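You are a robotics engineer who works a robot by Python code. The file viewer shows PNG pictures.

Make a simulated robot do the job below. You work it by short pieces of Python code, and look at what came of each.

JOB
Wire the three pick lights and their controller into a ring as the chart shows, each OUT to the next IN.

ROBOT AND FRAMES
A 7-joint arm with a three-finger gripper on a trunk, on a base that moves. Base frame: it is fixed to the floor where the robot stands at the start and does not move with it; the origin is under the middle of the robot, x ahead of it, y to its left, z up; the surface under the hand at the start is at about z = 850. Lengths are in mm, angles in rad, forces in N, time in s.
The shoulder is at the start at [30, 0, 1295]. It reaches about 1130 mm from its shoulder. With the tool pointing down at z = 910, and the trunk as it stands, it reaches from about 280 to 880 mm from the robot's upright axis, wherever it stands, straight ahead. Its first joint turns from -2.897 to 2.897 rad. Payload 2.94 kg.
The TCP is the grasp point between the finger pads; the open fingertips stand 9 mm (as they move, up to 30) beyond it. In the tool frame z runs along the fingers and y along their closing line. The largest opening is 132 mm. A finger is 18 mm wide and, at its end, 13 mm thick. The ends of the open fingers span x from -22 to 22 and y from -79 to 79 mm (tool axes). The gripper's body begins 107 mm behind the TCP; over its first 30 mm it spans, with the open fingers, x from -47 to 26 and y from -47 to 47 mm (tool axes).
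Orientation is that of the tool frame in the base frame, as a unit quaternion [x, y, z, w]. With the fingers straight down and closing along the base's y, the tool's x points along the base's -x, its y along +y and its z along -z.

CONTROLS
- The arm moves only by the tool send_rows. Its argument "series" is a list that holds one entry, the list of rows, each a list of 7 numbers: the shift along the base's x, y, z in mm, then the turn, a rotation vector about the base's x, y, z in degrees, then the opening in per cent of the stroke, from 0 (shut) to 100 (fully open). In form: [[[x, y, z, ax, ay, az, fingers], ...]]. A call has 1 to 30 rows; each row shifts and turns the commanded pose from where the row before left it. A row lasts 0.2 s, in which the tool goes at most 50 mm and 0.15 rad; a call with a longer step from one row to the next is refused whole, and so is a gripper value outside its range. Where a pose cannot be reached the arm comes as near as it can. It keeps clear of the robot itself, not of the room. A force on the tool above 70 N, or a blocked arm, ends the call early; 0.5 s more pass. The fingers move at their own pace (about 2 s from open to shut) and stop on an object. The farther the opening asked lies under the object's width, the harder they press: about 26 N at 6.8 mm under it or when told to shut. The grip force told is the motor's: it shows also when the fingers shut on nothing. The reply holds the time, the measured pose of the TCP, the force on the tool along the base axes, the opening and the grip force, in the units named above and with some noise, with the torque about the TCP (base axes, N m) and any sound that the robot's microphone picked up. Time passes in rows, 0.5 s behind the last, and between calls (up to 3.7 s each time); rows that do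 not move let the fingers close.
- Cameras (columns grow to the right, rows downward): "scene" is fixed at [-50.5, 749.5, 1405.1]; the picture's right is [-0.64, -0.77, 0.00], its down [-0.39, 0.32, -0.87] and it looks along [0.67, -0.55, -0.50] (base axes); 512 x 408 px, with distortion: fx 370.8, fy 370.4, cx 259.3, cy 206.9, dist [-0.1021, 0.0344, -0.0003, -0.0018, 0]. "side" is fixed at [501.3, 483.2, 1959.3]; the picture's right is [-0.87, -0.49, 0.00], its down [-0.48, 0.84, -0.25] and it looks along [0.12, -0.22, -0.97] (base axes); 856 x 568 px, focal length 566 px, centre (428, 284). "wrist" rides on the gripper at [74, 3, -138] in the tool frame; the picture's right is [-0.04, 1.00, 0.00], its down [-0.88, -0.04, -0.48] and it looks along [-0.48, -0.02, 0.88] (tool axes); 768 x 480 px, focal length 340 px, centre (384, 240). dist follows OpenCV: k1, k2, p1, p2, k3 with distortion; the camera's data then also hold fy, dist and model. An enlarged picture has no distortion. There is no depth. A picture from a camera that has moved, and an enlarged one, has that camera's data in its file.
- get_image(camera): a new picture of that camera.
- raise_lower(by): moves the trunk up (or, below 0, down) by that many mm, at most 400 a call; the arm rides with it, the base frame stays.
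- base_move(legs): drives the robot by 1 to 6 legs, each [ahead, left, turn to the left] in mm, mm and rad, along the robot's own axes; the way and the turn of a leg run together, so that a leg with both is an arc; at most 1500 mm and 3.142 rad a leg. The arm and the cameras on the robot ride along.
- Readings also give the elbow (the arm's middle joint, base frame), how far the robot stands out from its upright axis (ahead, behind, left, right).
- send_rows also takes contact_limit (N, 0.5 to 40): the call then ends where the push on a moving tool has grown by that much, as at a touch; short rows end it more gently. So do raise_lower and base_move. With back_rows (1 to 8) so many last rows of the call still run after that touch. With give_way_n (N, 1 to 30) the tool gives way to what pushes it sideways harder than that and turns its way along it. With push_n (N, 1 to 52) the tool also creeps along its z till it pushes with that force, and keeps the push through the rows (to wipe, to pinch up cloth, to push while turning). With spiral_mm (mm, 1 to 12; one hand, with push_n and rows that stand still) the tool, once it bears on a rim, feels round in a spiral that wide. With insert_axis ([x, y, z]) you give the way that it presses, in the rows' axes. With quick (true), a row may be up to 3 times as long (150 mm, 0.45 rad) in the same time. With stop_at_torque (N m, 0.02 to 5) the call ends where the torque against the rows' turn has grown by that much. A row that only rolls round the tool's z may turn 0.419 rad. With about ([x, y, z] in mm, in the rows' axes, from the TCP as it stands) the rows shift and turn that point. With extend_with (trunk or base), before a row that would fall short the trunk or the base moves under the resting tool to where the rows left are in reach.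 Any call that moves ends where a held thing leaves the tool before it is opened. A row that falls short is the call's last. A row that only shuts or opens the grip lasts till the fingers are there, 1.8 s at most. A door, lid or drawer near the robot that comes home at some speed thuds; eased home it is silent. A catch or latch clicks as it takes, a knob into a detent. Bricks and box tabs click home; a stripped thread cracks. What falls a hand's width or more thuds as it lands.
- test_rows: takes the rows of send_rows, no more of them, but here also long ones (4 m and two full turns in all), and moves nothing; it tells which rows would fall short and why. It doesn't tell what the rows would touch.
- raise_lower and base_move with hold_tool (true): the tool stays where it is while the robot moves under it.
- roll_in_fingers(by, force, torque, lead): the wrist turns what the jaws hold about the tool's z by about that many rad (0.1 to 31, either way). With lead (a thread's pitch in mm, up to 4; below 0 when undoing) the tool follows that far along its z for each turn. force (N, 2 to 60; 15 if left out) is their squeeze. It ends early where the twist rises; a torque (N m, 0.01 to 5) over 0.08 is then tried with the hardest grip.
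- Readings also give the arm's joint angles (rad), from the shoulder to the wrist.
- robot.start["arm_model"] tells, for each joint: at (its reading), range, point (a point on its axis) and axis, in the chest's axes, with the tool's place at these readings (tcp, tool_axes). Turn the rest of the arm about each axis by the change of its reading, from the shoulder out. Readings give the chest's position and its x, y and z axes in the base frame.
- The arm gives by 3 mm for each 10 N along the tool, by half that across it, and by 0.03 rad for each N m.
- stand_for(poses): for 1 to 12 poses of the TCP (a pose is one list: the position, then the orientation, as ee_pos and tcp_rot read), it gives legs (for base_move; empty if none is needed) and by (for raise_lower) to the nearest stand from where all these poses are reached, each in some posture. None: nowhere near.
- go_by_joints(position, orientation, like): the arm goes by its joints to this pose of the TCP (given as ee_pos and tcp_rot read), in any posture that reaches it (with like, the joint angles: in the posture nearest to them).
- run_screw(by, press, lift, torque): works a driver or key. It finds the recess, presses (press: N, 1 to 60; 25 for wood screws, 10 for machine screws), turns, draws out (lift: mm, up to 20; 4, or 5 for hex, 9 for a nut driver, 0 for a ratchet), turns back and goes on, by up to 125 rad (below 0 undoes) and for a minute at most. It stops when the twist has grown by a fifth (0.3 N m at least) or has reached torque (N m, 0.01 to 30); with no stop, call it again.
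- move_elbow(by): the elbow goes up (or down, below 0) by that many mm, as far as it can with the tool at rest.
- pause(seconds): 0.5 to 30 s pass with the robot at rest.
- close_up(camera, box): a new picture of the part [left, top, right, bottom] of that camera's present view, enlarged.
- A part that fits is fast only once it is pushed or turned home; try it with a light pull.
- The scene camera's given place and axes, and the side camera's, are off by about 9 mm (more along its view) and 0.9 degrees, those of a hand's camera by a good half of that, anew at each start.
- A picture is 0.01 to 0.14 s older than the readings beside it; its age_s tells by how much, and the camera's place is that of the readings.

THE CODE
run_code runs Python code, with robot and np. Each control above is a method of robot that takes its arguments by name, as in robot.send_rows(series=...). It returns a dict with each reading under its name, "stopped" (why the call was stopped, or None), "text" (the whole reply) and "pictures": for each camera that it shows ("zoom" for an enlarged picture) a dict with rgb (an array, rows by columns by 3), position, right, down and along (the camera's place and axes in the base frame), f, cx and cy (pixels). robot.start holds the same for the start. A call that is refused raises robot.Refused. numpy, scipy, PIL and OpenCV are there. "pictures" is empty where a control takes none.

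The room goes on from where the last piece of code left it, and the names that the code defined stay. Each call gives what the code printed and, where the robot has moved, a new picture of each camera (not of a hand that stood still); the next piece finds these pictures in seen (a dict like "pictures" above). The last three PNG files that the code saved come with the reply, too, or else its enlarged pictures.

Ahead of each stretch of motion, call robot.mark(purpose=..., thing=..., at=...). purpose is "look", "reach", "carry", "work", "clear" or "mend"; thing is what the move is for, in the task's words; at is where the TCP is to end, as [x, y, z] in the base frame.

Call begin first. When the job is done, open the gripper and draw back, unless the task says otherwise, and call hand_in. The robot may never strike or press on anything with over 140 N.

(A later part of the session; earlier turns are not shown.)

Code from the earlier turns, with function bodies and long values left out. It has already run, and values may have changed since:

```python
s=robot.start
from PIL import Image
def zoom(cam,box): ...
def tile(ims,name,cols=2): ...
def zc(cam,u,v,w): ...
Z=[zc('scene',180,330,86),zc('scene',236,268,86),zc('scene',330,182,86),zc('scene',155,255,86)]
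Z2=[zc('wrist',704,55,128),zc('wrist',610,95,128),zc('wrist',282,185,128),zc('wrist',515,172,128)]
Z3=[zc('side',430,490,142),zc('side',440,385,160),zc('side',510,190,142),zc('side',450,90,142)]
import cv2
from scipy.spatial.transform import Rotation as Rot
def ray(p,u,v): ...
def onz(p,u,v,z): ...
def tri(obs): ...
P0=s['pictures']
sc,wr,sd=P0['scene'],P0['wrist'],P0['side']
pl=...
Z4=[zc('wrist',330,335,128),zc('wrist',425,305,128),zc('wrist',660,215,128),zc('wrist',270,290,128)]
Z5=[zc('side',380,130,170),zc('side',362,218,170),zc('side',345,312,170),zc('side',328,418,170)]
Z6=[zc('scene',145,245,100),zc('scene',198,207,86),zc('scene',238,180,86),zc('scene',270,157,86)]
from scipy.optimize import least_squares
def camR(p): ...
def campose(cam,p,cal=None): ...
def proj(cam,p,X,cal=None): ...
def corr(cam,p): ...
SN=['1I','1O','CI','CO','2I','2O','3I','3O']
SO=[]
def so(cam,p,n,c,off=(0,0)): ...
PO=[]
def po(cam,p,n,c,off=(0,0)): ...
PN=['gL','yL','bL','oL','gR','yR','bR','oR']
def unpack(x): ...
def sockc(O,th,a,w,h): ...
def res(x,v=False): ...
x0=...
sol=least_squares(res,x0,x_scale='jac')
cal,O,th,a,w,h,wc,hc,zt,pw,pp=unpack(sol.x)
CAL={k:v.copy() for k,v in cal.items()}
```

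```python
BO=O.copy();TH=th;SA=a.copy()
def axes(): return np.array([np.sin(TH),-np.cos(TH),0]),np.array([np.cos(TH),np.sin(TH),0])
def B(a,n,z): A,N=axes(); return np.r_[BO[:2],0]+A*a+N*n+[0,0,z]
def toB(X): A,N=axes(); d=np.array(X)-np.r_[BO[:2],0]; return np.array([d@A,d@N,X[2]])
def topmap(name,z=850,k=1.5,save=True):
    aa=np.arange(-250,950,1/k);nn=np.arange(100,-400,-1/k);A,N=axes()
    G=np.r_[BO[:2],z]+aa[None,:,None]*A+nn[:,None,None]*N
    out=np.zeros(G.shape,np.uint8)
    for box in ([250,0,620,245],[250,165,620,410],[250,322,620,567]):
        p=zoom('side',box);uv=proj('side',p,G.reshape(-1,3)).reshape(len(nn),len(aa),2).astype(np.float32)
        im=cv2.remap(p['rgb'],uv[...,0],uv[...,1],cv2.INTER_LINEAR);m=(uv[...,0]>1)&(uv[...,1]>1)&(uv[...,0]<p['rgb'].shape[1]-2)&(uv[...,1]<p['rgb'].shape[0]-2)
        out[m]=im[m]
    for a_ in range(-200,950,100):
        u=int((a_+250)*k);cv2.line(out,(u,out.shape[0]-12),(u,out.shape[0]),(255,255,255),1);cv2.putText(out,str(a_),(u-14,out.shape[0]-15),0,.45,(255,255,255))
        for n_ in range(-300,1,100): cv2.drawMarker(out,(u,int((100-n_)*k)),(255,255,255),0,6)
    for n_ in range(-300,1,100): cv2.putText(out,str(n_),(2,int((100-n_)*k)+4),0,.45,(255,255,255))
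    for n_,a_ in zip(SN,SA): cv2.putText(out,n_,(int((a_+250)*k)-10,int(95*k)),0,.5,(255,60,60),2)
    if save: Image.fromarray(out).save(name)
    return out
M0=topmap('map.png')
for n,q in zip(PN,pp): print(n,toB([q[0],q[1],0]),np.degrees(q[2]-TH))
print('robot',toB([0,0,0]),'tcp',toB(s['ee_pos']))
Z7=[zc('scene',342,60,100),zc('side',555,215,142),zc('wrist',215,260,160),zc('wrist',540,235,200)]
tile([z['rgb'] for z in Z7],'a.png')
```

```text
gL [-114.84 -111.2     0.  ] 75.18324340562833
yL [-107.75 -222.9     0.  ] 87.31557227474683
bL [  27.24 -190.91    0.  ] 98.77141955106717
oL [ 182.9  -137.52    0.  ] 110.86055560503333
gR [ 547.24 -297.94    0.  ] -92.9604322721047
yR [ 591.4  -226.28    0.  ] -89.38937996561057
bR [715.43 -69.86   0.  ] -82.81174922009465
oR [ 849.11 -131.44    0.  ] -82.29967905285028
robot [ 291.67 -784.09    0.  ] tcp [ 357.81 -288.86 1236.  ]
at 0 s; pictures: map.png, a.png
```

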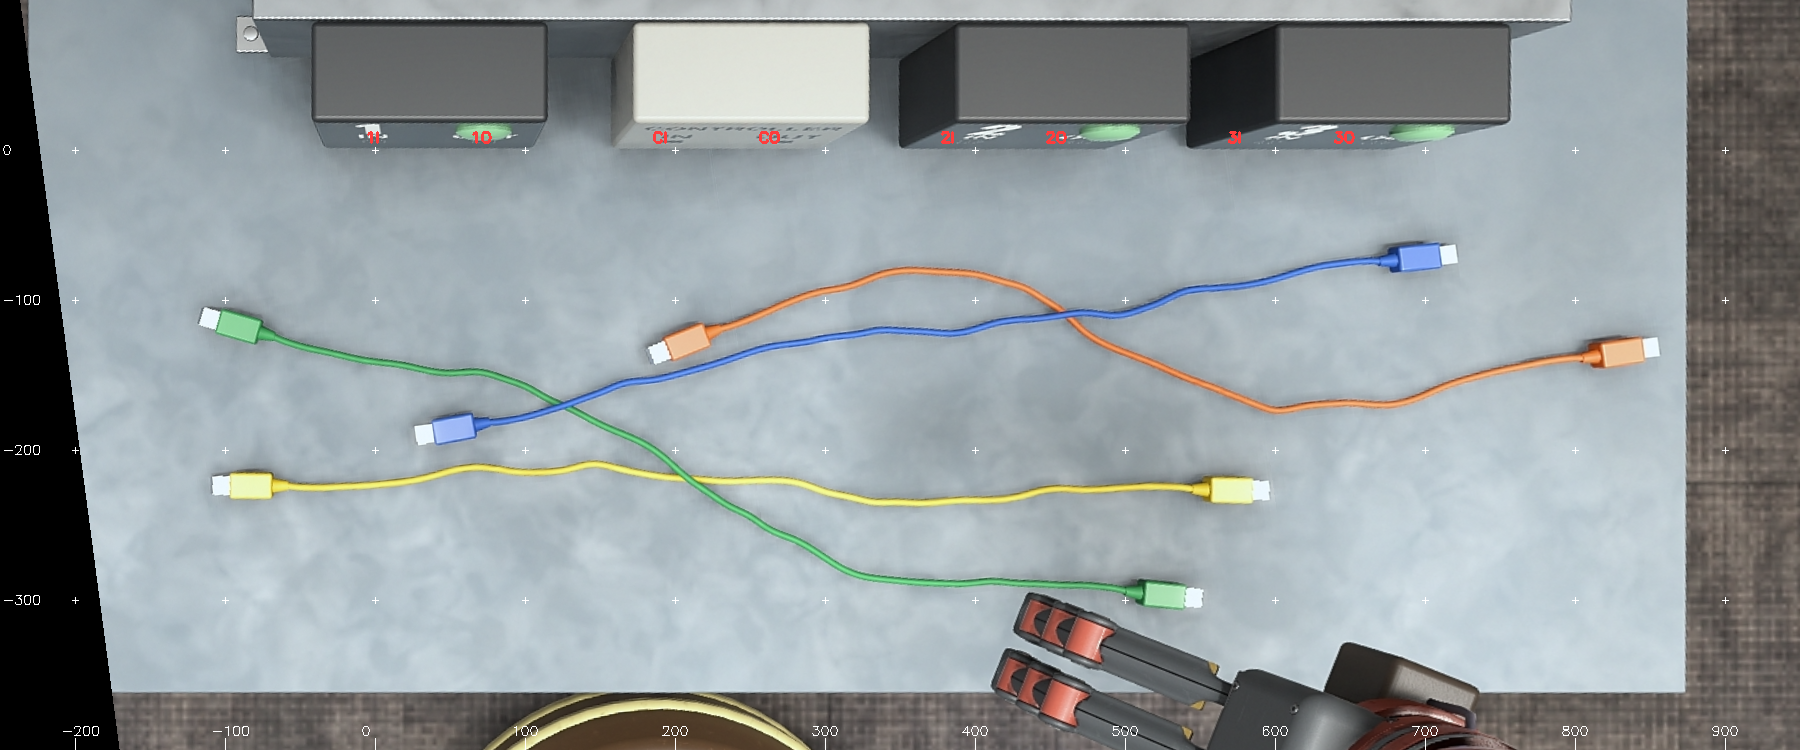

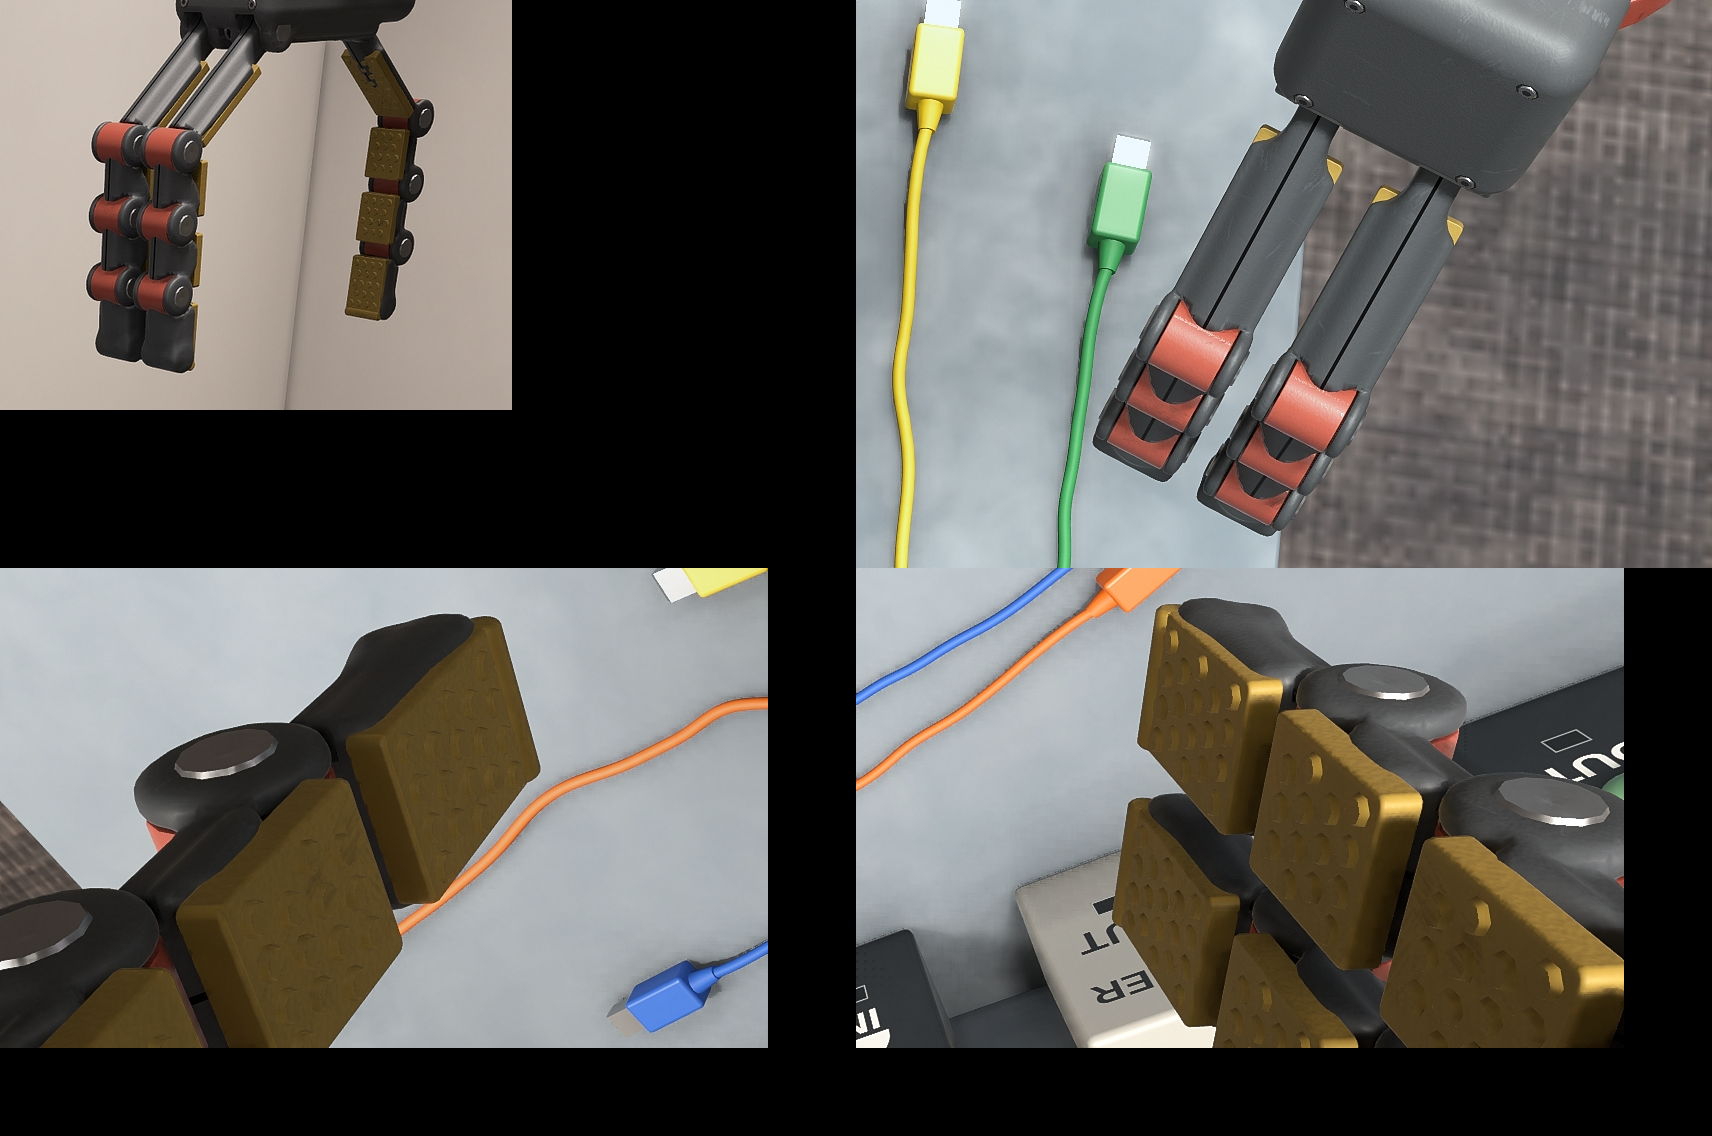

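```python
from scipy.spatial.transform import Slerp
from scipy.interpolate import BSpline
UP=np.array([0,0,1.])
def toolR(psi,phi):
    f=np.array([np.cos(psi),np.sin(psi),0]);z=-UP*np.cos(phi)+f*np.sin(phi);x=-f*np.cos(phi)-UP*np.sin(phi)
    return Rot.from_matrix(np.stack([x,np.cross(z,x),z],1))
ST={'p':np.array(s['ee_pos'],float),'R':Rot.from_quat(s['tcp_rot']),'g':100.,'r':s}
LOG=[]
def show(r):
    R=Rot.from_quat(r['tcp_rot']);A,N=axes();F=np.array(r['wrist_force'])
    print('t',r['time'],'stop',r['stopped'],'| pos',np.array(r['ee_pos']),'B',toB(r['ee_pos']),'| err',np.array(r['ee_pos'])-ST['p'],np.degrees((R*ST['R'].inv()).as_rotvec()),'| F(a,n,z)',np.array([F@A,F@N,F[2]]),'| w',r['gripper_width'],r['finger_force'])
def plan(pts,R1=None,g1=None,vmax=44,wmax=0.135,rs=(0,1),gs=(0,1),nmin=2,acc=14):
    P=np.array([ST['p']]+[np.array(q,float) for q in pts]);k=min(2,len(P)-1)
    t=np.r_[[0]*k,np.linspace(0,1,len(P)-k+1),[1]*k];u=np.linspace(0,1,1500);C=BSpline(t,P,k)(u)
    d=np.r_[0,np.cumsum(np.linalg.norm(np.diff(C,axis=0),axis=1))];L=max(d[-1],1e-6);fr=d/L if d[-1]>1e-6 else u
    R1=ST['R'] if R1 is None else R1;rv=(R1*ST['R'].inv()).as_rotvec();ang=np.linalg.norm(rv)
    def ss(x):
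        x=np.clip(x,0,1);return .5*x+.5*x*x*(3-2*x)
    rf=ss((fr-rs[0])/(rs[1]-rs[0]))
    c=np.r_[0,np.cumsum(np.maximum(np.diff(d),np.diff(rf)*ang*vmax/wmax)+1e-9)];T=c[-1]
    n=nmin
    while True:
        i=np.arange(n);v=np.minimum(vmax,np.minimum(acc*(i+.6),acc*(n-i-.55)))
        if v.sum()>=T:break
        n+=1
    cs=np.r_[0,np.cumsum(v)]/v.sum()*T
    Q=np.stack([np.interp(cs,c,C[:,j]) for j in range(3)],1);RF=np.interp(cs,c,rf);FR=np.interp(cs,c,fr)
    g1=ST['g'] if g1 is None else g1
    G=ST['g']+(g1-ST['g'])*np.clip((FR-gs[0])/(gs[1]-gs[0]),0,1)
    return [[*map(float,Q[i+1]-Q[i]),*map(float,np.degrees(rv*(RF[i+1]-RF[i]))),float(G[i+1])] for i in range(n)]
def send(rows,**kw):
    r=robot.send_rows(series=[rows],**kw)
    for w in rows:
        ST['p']=ST['p']+np.array(w[:3]);ST['R']=Rot.from_rotvec(np.radians(w[3:6]))*ST['R']
    ST['g']=rows[-1][6];ST['r']=r;LOG.append(r);show(r)
    return r
PL={n:q.copy() for n,q in zip(PN,pp)}
def fw(psi): return np.array([np.cos(psi),np.sin(psi),0])
def tst(p,R):
    r=robot.test_rows(series=[[[*map(float,p-ST['p']),*map(float,np.degrees((R*ST['R'].inv()).as_rotvec())),30]]]);return r['text']
PHI=np.radians(9)
for n,q in PL.items(): print(n,tst(np.r_[q[:2],880]-fw(q[2])*36,toolR(q[2],PHI)))
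for n,a_ in zip(SN,SA): print(n,tst(B(a_,-25,912),toolR(TH,PHI)))
Z8=[zc('scene',163,229,60),zc('side',346,398,100),zc('wrist',404,314,100),zc('scene',203,342,60)]
tile([z['rgb'] for z in Z8],'a.png')
```

```text
gL every row is in reach
yL every row is in reach
bL every row is in reach
oL every row is in reach
gR every row is in reach
yR every row is in reach
bR every row is in reach
oR every row is in reach
1I every row is in reach
1O every row is in reach
CI every row is in reach
CO every row is in reach
2I every row is in reach
2O every row is in reach
3I every row is in reach
3O every row is in reach
at 0 s; pictures: scene, wrist, side, a.png
```

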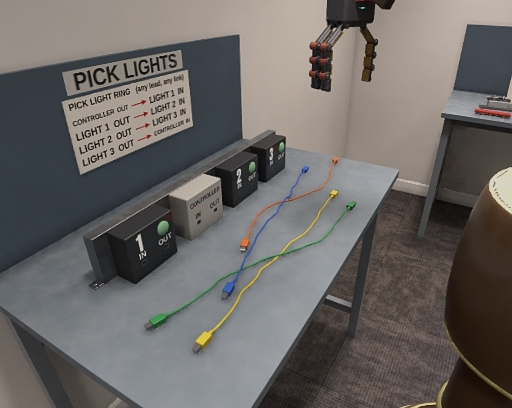

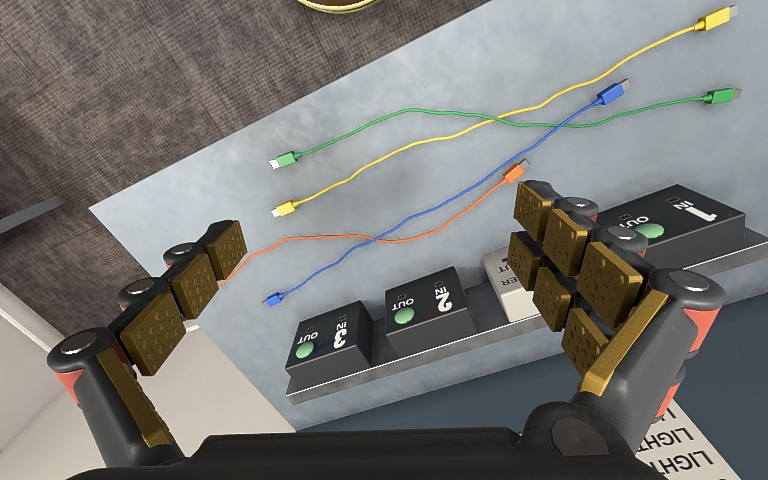

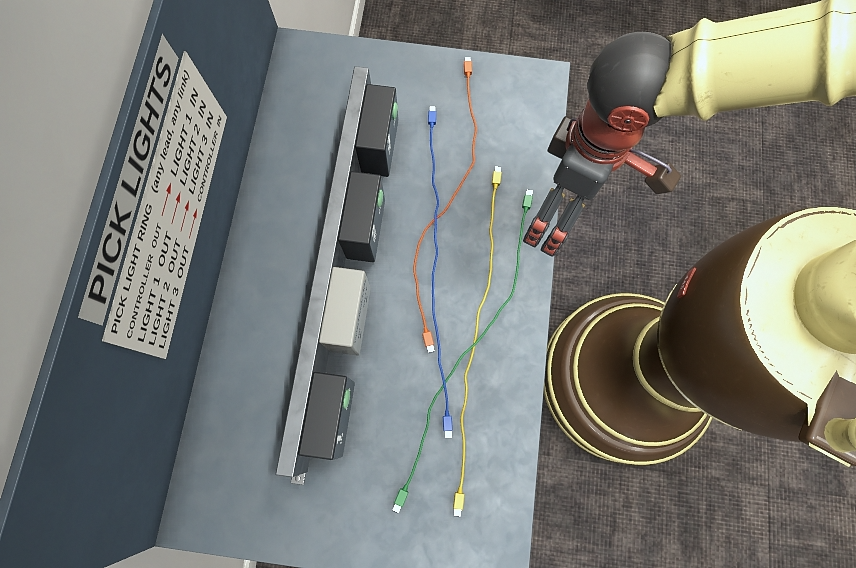

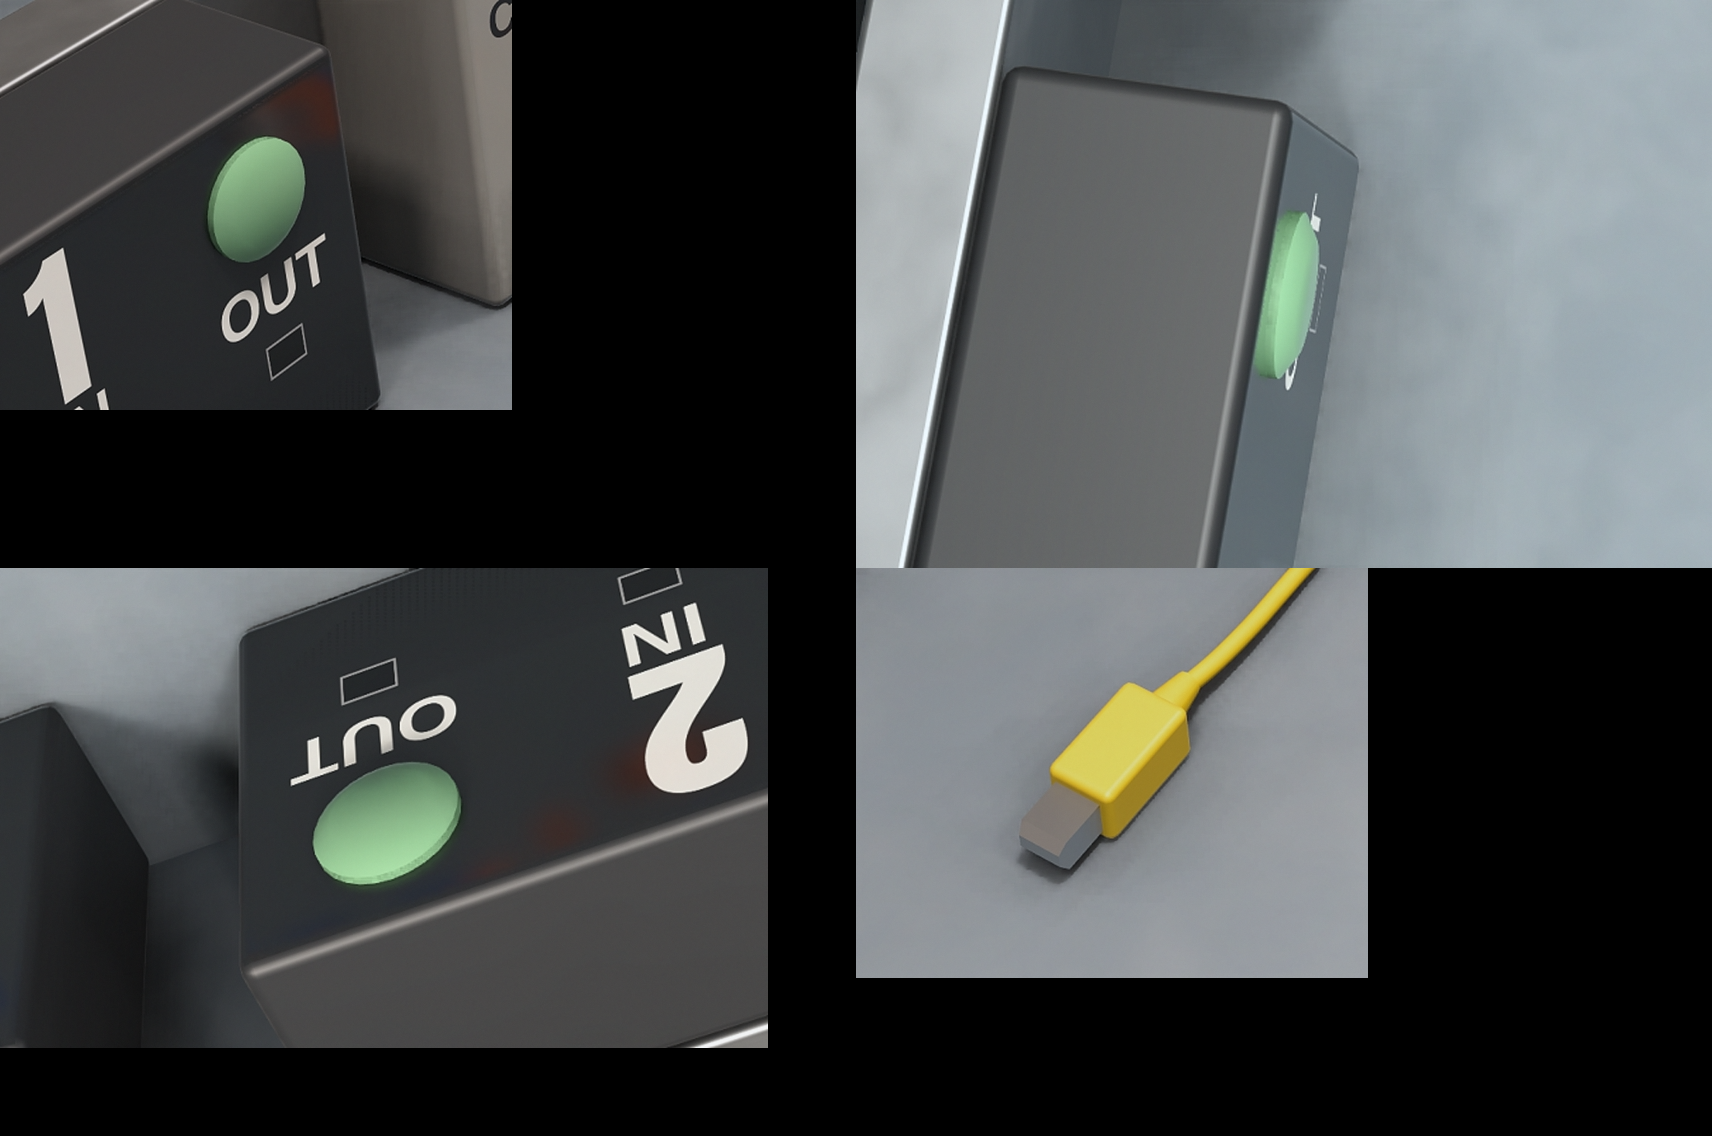

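```python
W0=[zc('wrist',704,96,128),zc('wrist',704,40,128)]
q=PL['gL'];Rg=toolR(q[2],PHI);tg=np.r_[q[:2],925]-fw(q[2])*38
robot.mark(purpose='reach',thing='left plug of the green lead',at=[float(tg[0]),float(tg[1]),884.])
rows=plan([tg+[0,-40,130],tg],Rg,28,rs=(0,.9),gs=(0,.8));print(len(rows))
r=send(rows);print(r['text'])
```

```text
18
t 4.8 stop None | pos [474.9 590.7 927. ] B [ -80.57 -123.87  927.  ] | err [-3.66  1.19  2.  ] [ 0.    0.35 -0.03] | F(a,n,z) [0.3 0.2 0.3] | w 36.1 0.1
time: 4.8
ee_pos: [474.9, 590.7, 927.0]
tcp_rot: [0.746, -0.661, -0.061, -0.05]
wrist_force: [0.3, -0.2, 0.3]
moment: [0.05, 0.0, -0.02]
gripper_width: 36.1
finger_force: 0.1
joint angles: [-0.881, 0.803, 0.504, 1.075, 0.194, 0.658, -0.96]
elbow: [275.4, 297.7, 1467.5]
joints allow a turn about the tool's z of: [3.84, -1.92]
trunk travel left (down, up): [-358.0, 182.0]
robot x, y, heading: [0.7, 1.7, -0.001]
stands out: [548.0, 270.0, 620.0, 270.0]
chest position: [5.8, 8.3, 1293.3]
chest axes: [[1.0, 0.0, -0.0043], [0.0, 1.0, -0.0055], [0.0043, 0.0055, 1.0]]
at 5 s; pictures: scene, wrist, side, 057_zoom.png, 058_zoom.png
```

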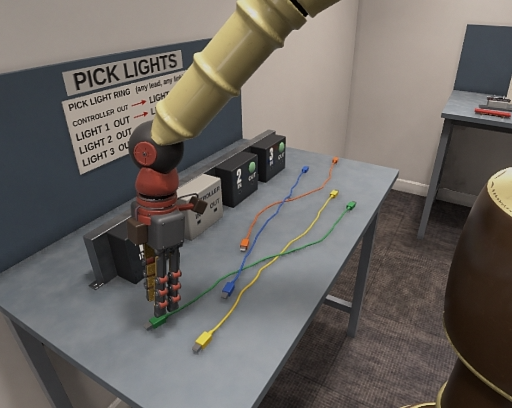

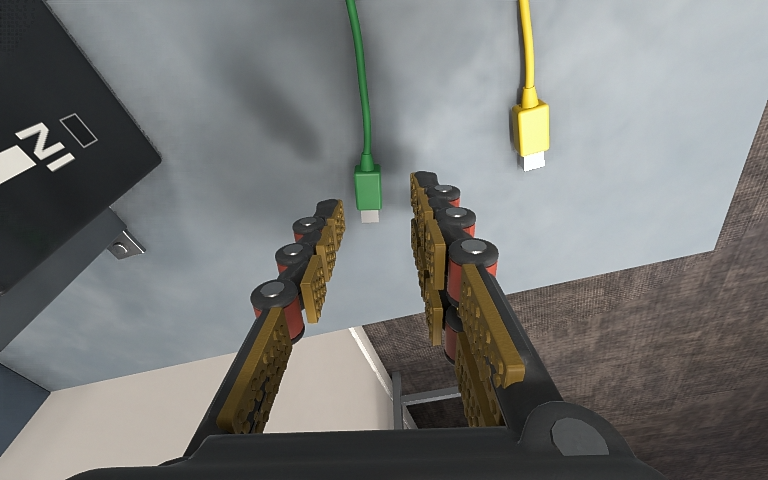

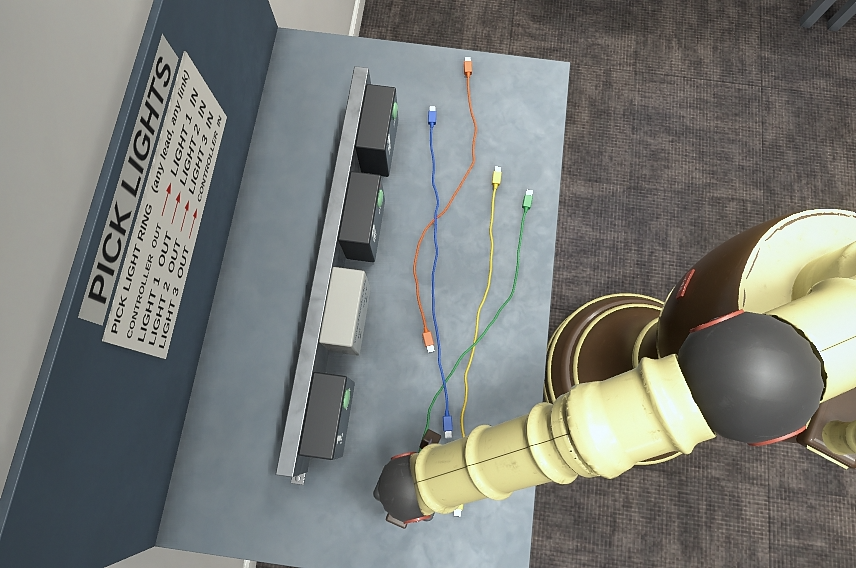

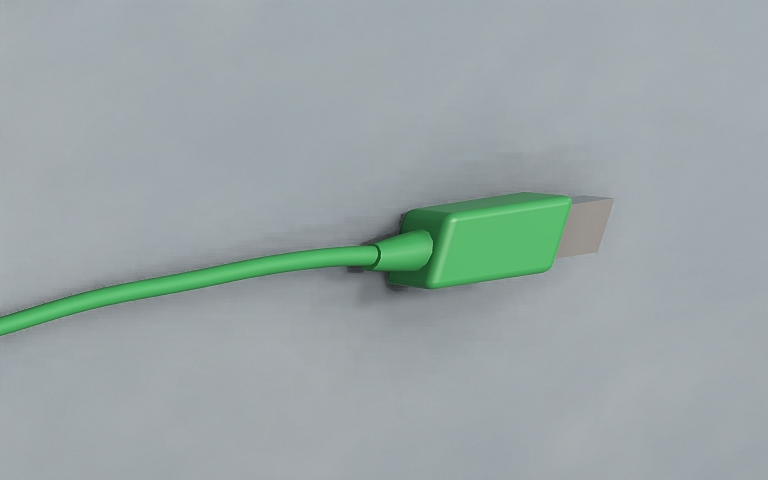

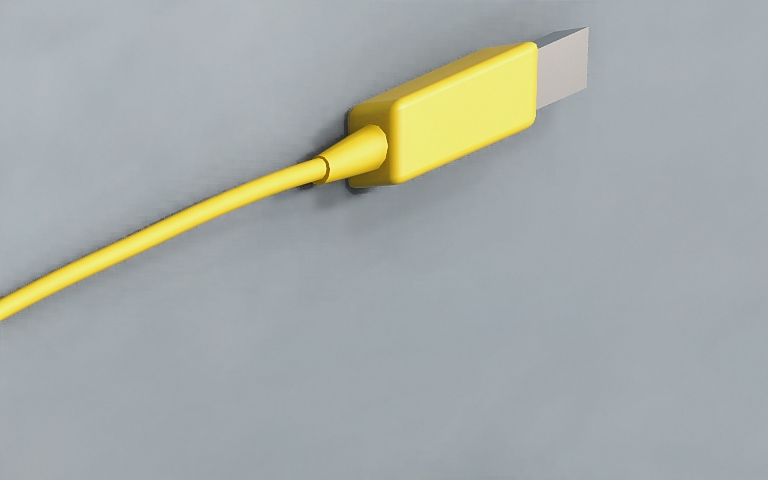

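```python
W1=[zc('wrist',378,200,128),zc('wrist',531,130,128),zc('wrist',100,135,128),zc('wrist',378,225,150)]
tile([z['rgb'] for z in W1],'a.png')
S1=[zc('scene',163,303,76),zc('scene',163,255,86)]
tile([cv2.resize(z['rgb'],None,fx=2,fy=2,interpolation=cv2.INTER_CUBIC) for z in S1],'b.png')
for i in range(5):
    g=robot.get_image(camera='wrist');print(g.get('time'),g.get('ee_pos'),g.get('tcp_rot'),g['pictures']['wrist']['position'],g['pictures']['wrist']['along']*1000)
print(r['pictures']['wrist']['position'],r['pictures']['wrist']['along']*1000)
for z in W1: print(z['position'],z['along']*1000)
for rr in (s,r):
    R=Rot.from_quat(rr['tcp_rot']).as_matrix();p=rr['pictures']['wrist'];print(R.T@(p['position']-rr['ee_pos']));print((R.T@camR(p))*1000)
```

```text
None None None [ 484.9  494.6 1052.1] [ -58.6  605.3 -793.9]
None None None [ 484.9  494.6 1052.1] [ -58.6  605.3 -793.9]
None None None [ 484.9  494.6 1052.1] [ -58.6  605.3 -793.9]
None None None [ 484.9  494.6 1052.1] [ -58.6  605.3 -793.9]
None None None [ 484.9  494.6 1052.1] [ -58.6  605.3 -793.9]
Traceback (most recent call last):
  File "code8", line 8, in <module>
    print(r['pictures']['wrist']['position'],r['pictures']['wrist']['along']*1000)
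          ~~~~~~~~~~~~~^^^^^^^^^
KeyError: 'wrist'
at 5 s; pictures: a.png
```

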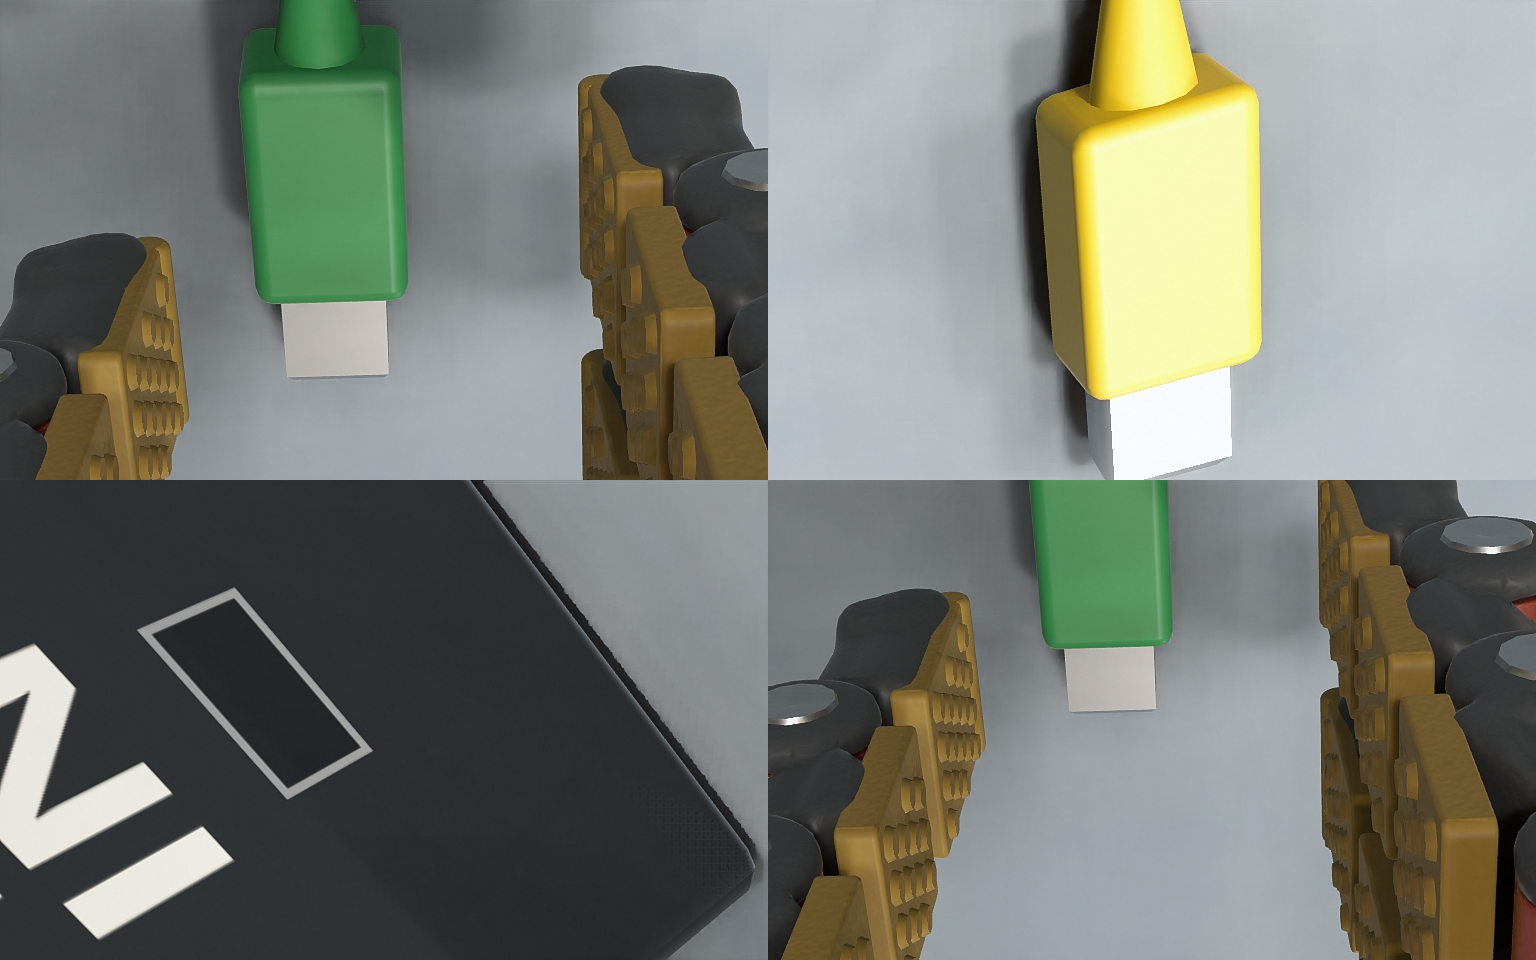

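```python
print(r['pictures'].keys())
for rr,p in ((s,wr),(r,W1[0])):
    R=Rot.from_quat(rr['tcp_rot']).as_matrix();print(R.T@(p['position']-rr['ee_pos']));print((R.T@camR(p))*1000)
tile([cv2.resize(z['rgb'],None,fx=2,fy=2,interpolation=cv2.INTER_CUBIC) for z in S1[:1]],'s1.png',1)
tile([cv2.resize(z['rgb'],None,fx=2,fy=2,interpolation=cv2.INTER_CUBIC) for z in S1[1:]],'s2.png',1)
```

```text
dict_keys([])
[  74.97    1.95 -137.36]
[[ -42.4  -879.03 -474.88]
 [ 999.09  -39.2   -16.66]
 [  -3.97 -475.16  879.89]]
[  75.74    2.44 -138.72]
[[ -41.23 -878.69 -475.61]
 [ 999.15  -36.22  -19.69]
 [   0.07 -476.02  879.44]]
at 5 s; pictures: s1.png, s2.png
```

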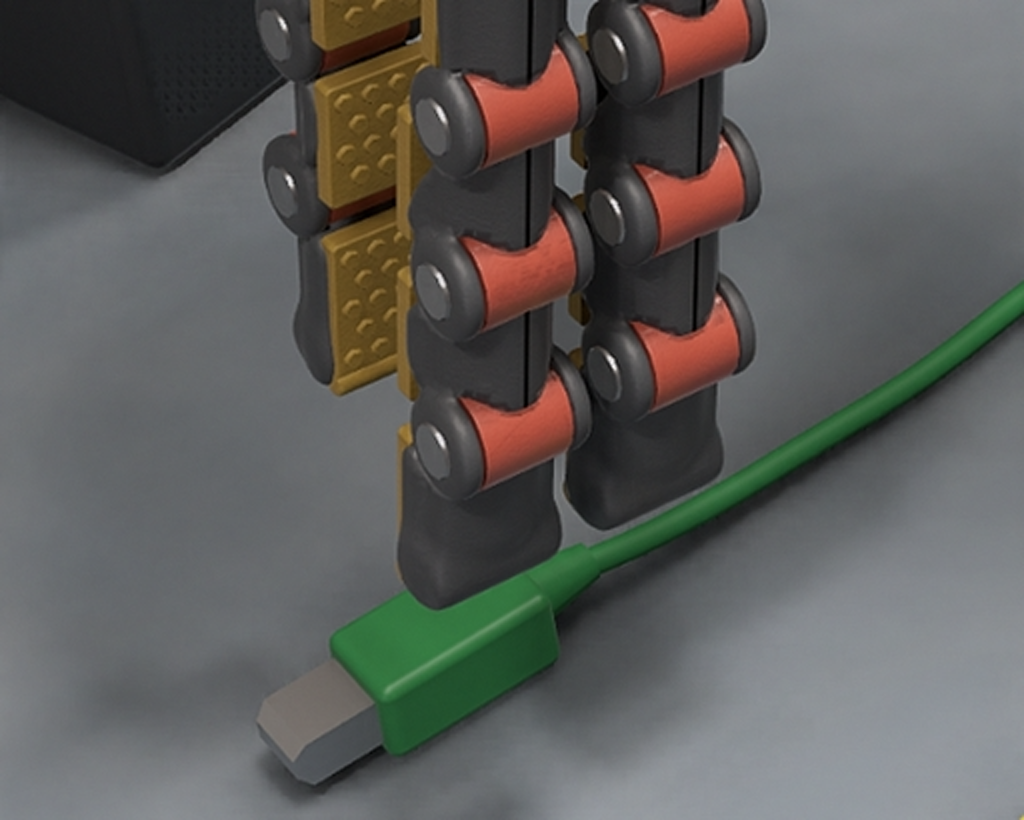

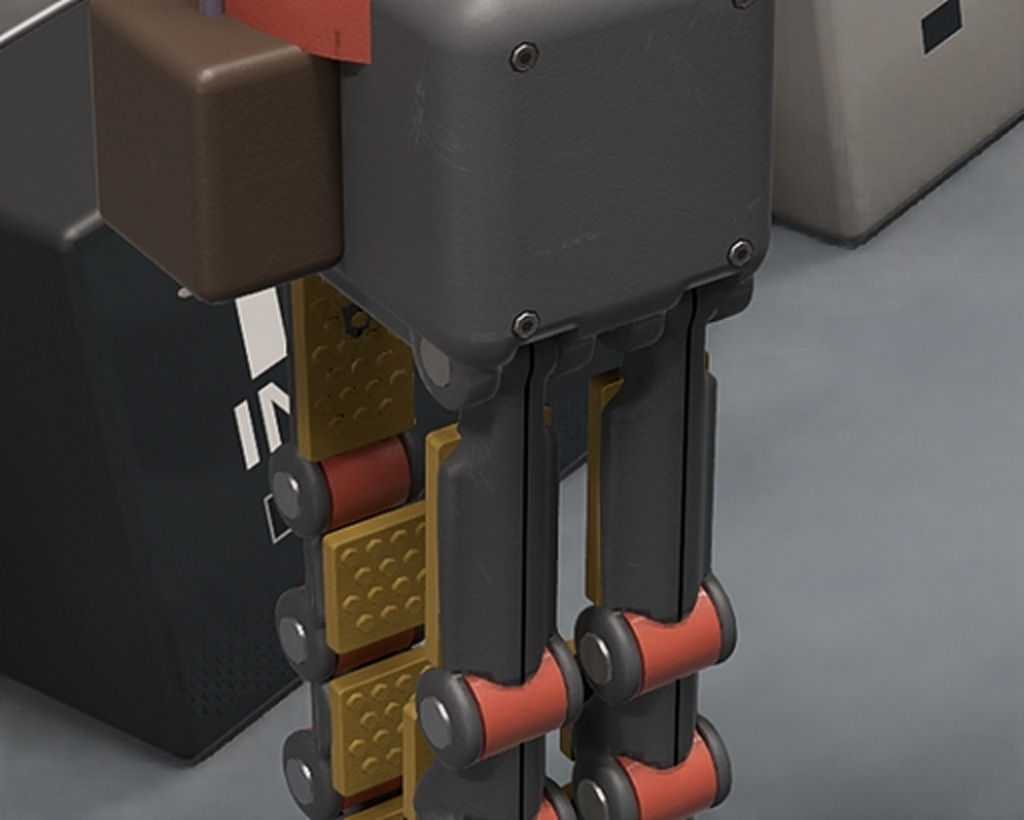

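```python
from scipy.spatial import ConvexHull
from scipy.ndimage import map_coordinates,gaussian_filter
Mp=np.array([74.4,2.6,-138.]);U_,_,V_=np.linalg.svd(np.array([[-41.8,-878.9,-475.2],[999.1,-37.7,-18.2],[-1.9,-475.6,879.7]]));MR=U_@V_
def toolpose(p):
    R=camR(p)@MR.T;return np.array(p['position'])-R@Mp,R
so('wrist',W1[2],'1I',[(288.5,793),(144.5,632),(234,593.5),(366,748.5)],(0,480))
po('wrist',W1[0],'gL',[(388,374),(287,377)]);po('wrist',W0[0],'gL',[(612,199),(597,252)]);po('wrist',W0[1],'yL',[(587,27),(586,88)])
PO=[o for o in PO if not(o[0]=='scene' and o[2]=='yL')]
# finger corners: cam,pic,wristpic,(x,side),key,uv
FO=[('wrist',W1[0],W1[0],(9,-1),1,(170,238)),('wrist',W1[0],W1[0],(-9,-1),1,(189,425)),('wrist',W1[0],W1[0],(22,1),1,(578,77)),('wrist',W1[0],W1[0],(4,1),1,(581,277)),('wrist',W1[0],W1[0],(-4,1),1,(582,351)),
('scene',S1[0],W1[0],(-9,-1),1,(168.5,198)),
('wrist',Z7[2],wr,(9,-1),0,(499,617-568)),('wrist',Z7[2],wr,(-9,-1),0,(541,773-568)),('wrist',Z7[3],wr,(22,1),0,(1155-856,607-568)),('wrist',Z7[3],wr,(4,1),0,(1137-856,747-568)),('wrist',Z7[3],wr,(-4,1),0,(1129-856,799-568)),('wrist',Z7[3],wr,(-22,1),0,(1112-856,921-568))]
i_=np.arange(60)+.5;ph_=np.arccos(1-2*i_/60);th_=np.pi*(1+5**.5)*i_
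SPH=np.r_[np.stack([np.cos(th_)*np.sin(ph_),np.sin(th_)*np.sin(ph_),np.cos(ph_)],1),np.eye(3),-np.eye(3)]
def bodypts(L,W,H,rho=1.8):
    C=np.array([[x,y,z] for x in(-L+rho,-rho) for y in(-W/2+rho,W/2-rho) for z in(-H/2+rho,H/2-rho)])
    return (C[:,None]+SPH*rho).reshape(-1,3)
def conepts(L):
    t=np.linspace(0,2*np.pi,12);return np.concatenate([np.stack([t*0+x,r_*np.cos(t),r_*np.sin(t)],1) for x,r_ in((-L,5.6),(-L-14,5))])
def sdist(P,Q):
    E=ConvexHull(P).equations;return (Q@E[:,:2].T+E[:,2]).max(1)
HUE={'g':65,'y':26,'b':112,'o':11}
def cmask(p,col):
    im=cv2.GaussianBlur(p['rgb'],(3,3),0);h=cv2.cvtColor(im,cv2.COLOR_RGB2HSV).astype(float)
    tol={'g':18,'y':8,'b':10,'o':6}[col]
    m=(np.abs(h[...,0]-HUE[col])<tol)&(h[...,1]>{'g':60,'y':70,'b':95,'o':80}[col])&(h[...,2]>45)
    return m.astype(np.uint8)
def contour(cam,p,col,o,R,dims,band=2.0):
    cs,_=cv2.findContours(cmask(p,col),cv2.RETR_EXTERNAL,cv2.CHAIN_APPROX_NONE)
    Q=np.concatenate([c[:,0] for c in cs if len(c)>60]).astype(float)
    sc_=p['f']/((o-p['position'])@p['along']);H_,W_=p['rgb'].shape[:2]
    k=(np.abs(sdist(proj(cam,p,o+bodypts(*dims)@R.T),Q))<band*sc_)&(sdist(proj(cam,p,o+conepts(dims[0])@R.T),Q)>.5*sc_)&(Q[:,0]>1)&(Q[:,1]>1)&(Q[:,0]<W_-2)&(Q[:,1]<H_-2)
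    return Q[k]
def Rz(a): return Rot.from_rotvec([0,0,a]).as_matrix()
def res2(x,v=False):
    r=list(res(x[:59],v));cal=unpack(x[:59])[0];zf=x[59:61];wf=x[61:63];off=x[63:65];ins=x[65]
    for cam,p,wp,(fx,sd_),k,uv in FO:
        o,R=toolpose(wp);c={9:0,-9:0,22:13,4:13,-4:-13,-22:-13}[fx]
        e=proj(cam,p,o+R@[fx-np.sign(fx-c)*ins+off[0],sd_*wf[k]/2+off[1],zf[k]],cal)[0]-uv;r+=list(e/2.5)
        if v:print('finger',cam,fx,k,e)
    r+=[(zf[0]-9)/.7,(wf[0]-131.6)/.7,(wf[1]-36.1)/.7,off[0]/.4,off[1]/.4,ins/.5]
    return np.array(r)
sol2=least_squares(res2,np.r_[sol.x,9,29,131.6,36.1,0,0,0],x_scale='jac');res2(sol2.x,True)
cal,O,th,a,w,h,wc,hc,zt,pw,pp=unpack(sol2.x[:59])
print(cal,O,np.degrees(th),a,w,h,wc,hc,zt,pw);print(pp); print({k:np.degrees(v[3:]) for k,v in cal.items()},sol2.x[59:])
print(np.sqrt(np.diag(np.linalg.inv(sol2.jac.T@sol2.jac)))[[12,13,14,18,19,20,33,59,60]])
```

```text
scene 1I [-0.02  0.52]
scene 1O [ 0.16 -0.17]
scene CI [-0.06 -0.07]
scene CO [-0.04 -0.06]
scene 2I [ 0.41 -0.28]
scene 2O [ 0.03 -0.14]
scene 3I [0.22 0.2 ]
scene 3O [-0.35  0.05]
wrist 3I [0.06 0.11]
wrist 3O [-0.03  0.21]
wrist 2I [ 0.05 -0.46]
wrist 2O [ 0.04 -0.01]
wrist 1I [-0.25  0.23]
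wrist 1O [0.12 0.03]
wrist 1I [0.01 0.07]
side gL [-0.3   0.26  0.06  0.3 ]
side yL [-1.12 -0.16  0.2  -0.14]
side oL [ 0.84 -1.19 -0.51 -0.82]
side bL [0.7  0.61 1.29 0.37]
side yR [ 0.   -0.47 -0.79  1.34]
side gR [ 0.01 -1.29 -0.59  1.52]
side bR [ 0.08 -0.44  0.47 -0.1 ]
side oR [ 0.7  -0.01 -0.7   0.02]
wrist bL [-0.07  0.81  0.24 -0.42]
wrist gR [ 0.92 -0.2  -1.25 -0.04]
wrist yR [ 0.45  0.12 -1.29 -0.19]
wrist oL [ 0.76  0.46 -0.24 -0.69]
wrist bR [ 0.93  0.9  -0.31 -0.77]
scene gL [-0.36 -0.2   0.37  0.72]
scene bL [-0.68 -0.14 -0.2  -1.89]
scene oL [ 0.62  1.19 -1.45  0.46]
wrist gL [ 0.03 -0.84  0.15  0.24]
wrist gL [ 0.89  0.04 -0.52  0.67]
wrist yL [ 0.03 -0.02 -0.17 -0.61]
finger wrist 9 1 [-1.01  0.09]
finger wrist -9 1 [ 0.89 -1.7 ]
finger wrist 22 1 [ 0.26 -0.02]
finger wrist 4 1 [-0.58 -0.18]
finger wrist -4 1 [-0.76  1.55]
finger scene -9 1 [ 1.37 -0.78]
finger wrist 9 0 [-0.08 -0.14]
finger wrist -9 0 [1.4  1.95]
finger wrist 22 0 [ 1.66 -1.81]
finger wrist 4 0 [-0.89 -0.67]
finger wrist -4 0 [-0.62  0.38]
finger wrist -22 0 [-1.33  0.04]
{'scene': array([-13.52,   3.6 ,  21.75,  -0.  ,  -0.03,  -0.01]), 'side': array([ 7.45, -4.64, 11.02, -0.  ,  0.  ,  0.01]), 'wrist': array([ 4.35,  0.28, -3.12,  0.  , -0.  ,  0.01])} [621.62 561.58 888.98] 21.522508799992647 [  0.    69.92 189.8  259.79 379.5  449.28 568.91 638.45] 13.606732333014406 9.832161718796605 12.39446943778025 9.191764775472258 859.2326552030747 11.705135378304675
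[[ 477.46  626.83    1.69]
 [ 376.94  579.12    1.96]
 [ 455.82  466.85    2.1 ]
 [ 561.59  342.96    2.31]
 [ 546.47  -50.22   -1.25]
 [ 628.36  -64.73   -1.19]
 [ 817.17 -121.79   -1.07]
 [ 809.09 -266.69   -1.06]]
{'scene': array([-0.2 , -1.48, -0.45]), 'side': array([-0.18,  0.19,  0.34]), 'wrist': array([ 0.05, -0.11,  0.29])} [  8.73  29.64 132.33  36.59  -0.15   0.2   -0.25]
[0.42 0.48 0.72 0.44 0.56 0.84 0.84 0.66 0.76]
at 5 s; pictures: none, as the robot has not moved
```

```python
CAL={k:v.copy() for k,v in cal.items()};BO=O.copy();TH=th;SA=a.copy();PL={n:q.copy() for n,q in zip(PN,pp)}
views={'gL':[('wrist',W1[0]),('wrist',W0[0]),('scene',S1[0]),('scene',Z[0]),('side',Z3[0])],'yL':[('wrist',W1[1]),('wrist',W0[1]),('scene',Z[0]),('side',Z3[0])]}
x=np.r_[28,16,13,1.8,np.r_[PL['gL'][:2],855]-fw(PL['gL'][2])*12,PL['gL'][2],np.r_[PL['yL'][:2],855]-fw(PL['yL'][2])*12,PL['yL'][2]]
for band in (2.5,1.0,.6):
    CQ=[]
    for j,n in enumerate(views):
        y=x[4+4*j:8+4*j]
        for cam,p in views[n]: CQ.append((j,cam,p,contour(cam,p,n[0],y[:3],Rz(y[3]),x[:4],band)))
    def f(x):
        return np.concatenate([sdist(proj(cam,p,x[4+4*j:7+4*j]+bodypts(*x[:4])@Rz(x[7+4*j]).T),Q) for j,cam,p,Q in CQ])
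    so_=least_squares(f,x,loss='soft_l1',x_scale='jac');x=so_.x;print(x,np.std(so_.fun),[len(c[3]) for c in CQ])
for j,n in enumerate(views): print(n,Rz(x[7+4*j]).T@(np.r_[PL[n][:2],zt]-x[4+4*j:7+4*j]),np.degrees([x[7+4*j],PL[n][2]]))
DIM=x[:4].copy();GL=x[4:8].copy();YL=x[8:12].copy()
# nose side profile from the scene view (left side face)
Rp=Rz(GL[3])
for uv in [(299,756),(291,770),(308,783),(371,702),(382,747)]:
    o_,d_=ray(corr('scene',S1[0]),uv[0]/2-.25,uv[1]/2-.25);o_=Rp.T@(o_-GL[:3]);d_=Rp.T@d_;print(uv,o_+d_*(5.85-o_[1])/d_[1])
# knuckle cap of front finger, tool frame
ot,Rt=toolpose(W1[0]);print(ot,np.degrees((Rot.from_matrix(Rt)*ST['R'].inv()).as_rotvec()))
for uv in [(433,451),(433,291),(433,124),(605,373),(607,214),(610,57)]:
    o_,d_=ray(corr('scene',S1[0]),uv[0]/2-.25,uv[1]/2-.25);o_=Rt.T@(o_-ot);d_=Rt.T@d_;print(uv,[o_+d_*(yy-o_[1])/d_[1] for yy in (26,28)])
for uv in [(1486-768,535-480),(797-768,703-480)]:
    o_,d_=ray(corr('wrist',W1[3]),*uv);o_=Rt.T@(o_-ot);d_=Rt.T@d_;print(uv,[o_+d_*(zz-o_[2])/d_[2] for zz in (0,2,4)])
```

```text
[ 27.62  16.85  14.11   1.73 478.59 615.11 856.01   1.67 381.12 568.47 855.51   1.94] 1.2267746051254937 [701, 411, 189, 205, 241, 800, 461, 191, 258]
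[ 27.67  16.86  14.16   1.77 478.59 615.18 855.93   1.67 381.11 568.49 855.49   1.94] 0.9128466782672991 [701, 411, 163, 188, 240, 801, 464, 176, 255]
[ 27.67  16.86  14.15   1.76 478.59 615.19 855.91   1.67 381.05 568.54 855.37   1.94] 0.784294381346399 [701, 409, 157, 182, 239, 801, 464, 62, 255]
gL [11.7  -0.05  3.33] [95.82 96.55]
yL [11.35 -0.01  3.86] [111.34 112.32]
(299, 756) [12.45  5.85  3.09]
(291, 770) [13.98  5.85  1.46]
(308, 783) [12.07  5.85 -2.72]
(371, 702) [0.78 5.85 4.93]
(382, 747) [ 0.62  5.85 -4.4 ]
[475.46 589.37 927.54] [ 0.04  0.23 -0.01]
(433, 451) [array([-20.7 ,  26.  ,   5.68]), array([-21.87,  28.  ,   3.81])]
(433, 291) [array([-20.44,  26.  , -20.26]), array([-21.62,  28.  , -22.01])]
(433, 124) [array([-20.19,  26.  , -46.46]), array([-21.37,  28.  , -48.1 ])]
(605, 373) [array([ 5.72, 26.  ,  5.57]), array([ 4.42, 28.  ,  3.71])]
(607, 214) [array([  5.85,  26.  , -20.78]), array([  4.56,  28.  , -22.53])]
(610, 57) [array([  6.14,  26.  , -45.92]), array([  4.85,  28.  , -47.56])]
(718, 55) [array([23.75, 30.7 ,  0.  ]), array([23.01, 31.04,  2.  ]), array([22.28, 31.37,  4.  ])]
(29, 223) [array([ 10.94, -30.1 ,   0.  ]), array([ 10.02, -30.62,   2.  ]), array([  9.11, -31.15,   4.  ])]
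at 5 s; pictures: none, as the robot has not moved
```

```python
DIM=np.array([27.6,16.8,14.1,1.76]);ZT=848.7;TIP=29.8
def cur():
    p=robot.get_image(camera='wrist')['pictures']['wrist'];return toolpose(p)
def grasp_pose(q,st=6.5,phi=PHI,clr=1.3):
    R=toolR(q[3],phi);tip=np.r_[q[:2],ZT+22*np.sin(phi)+clr]+fw(q[3])*(st-DIM[0])
    return tip-R.apply([-.15,.2,TIP]),R
def cmd_for(p,R):
    o,Rt=cur();return ST['p']+(p-o),R*Rot.from_matrix(Rt).inv()*ST['R']
GL[3]=np.radians(96.0)
pg,Rg=grasp_pose(GL);pc,Rc=cmd_for(pg,Rg);print(pg,pc-ST['p'])
robot.mark(purpose='reach',thing='left plug of the green lead',at=pg.tolist())
rows=plan([pc+[0,0,18],pc],Rc,21);print(np.array(rows))
r=send(rows)
o,Rt=cur();print('true err',o-pg,np.degrees((Rot.from_matrix(Rt)*Rg.inv()).as_rotvec()))
z1=zc('wrist',378,235,150);z2=zc('scene',160,315,76)
tile([z1['rgb'],z2['rgb']],'v1.png')
```

```text
[481.5  589.44 882.85] [  6.04   0.07 -44.69]
[[  1.4    0.02  -6.46  -0.    -0.02  -0.1   26.98]
 [  3.04   0.04 -17.37  -0.02  -0.1   -0.42  24.24]
 [  1.5    0.02 -15.9   -0.02  -0.09  -0.37  21.77]
 [  0.11   0.    -4.96  -0.    -0.02  -0.07  21.  ]]
t 5.9 stop None | pos [482.2 589.5 883.7] B [ -77.12 -119.46  883.7 ] | err [-2.4  -0.08  3.39] [0.38 0.34 0.09] | F(a,n,z) [-0.2  -0.78  2.2 ] | w 28.2 0.8
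true err [ 1.55  0.35 -0.02] [0.22 0.22 0.02]
at 6 s; pictures: scene, wrist, side, v1.png
```

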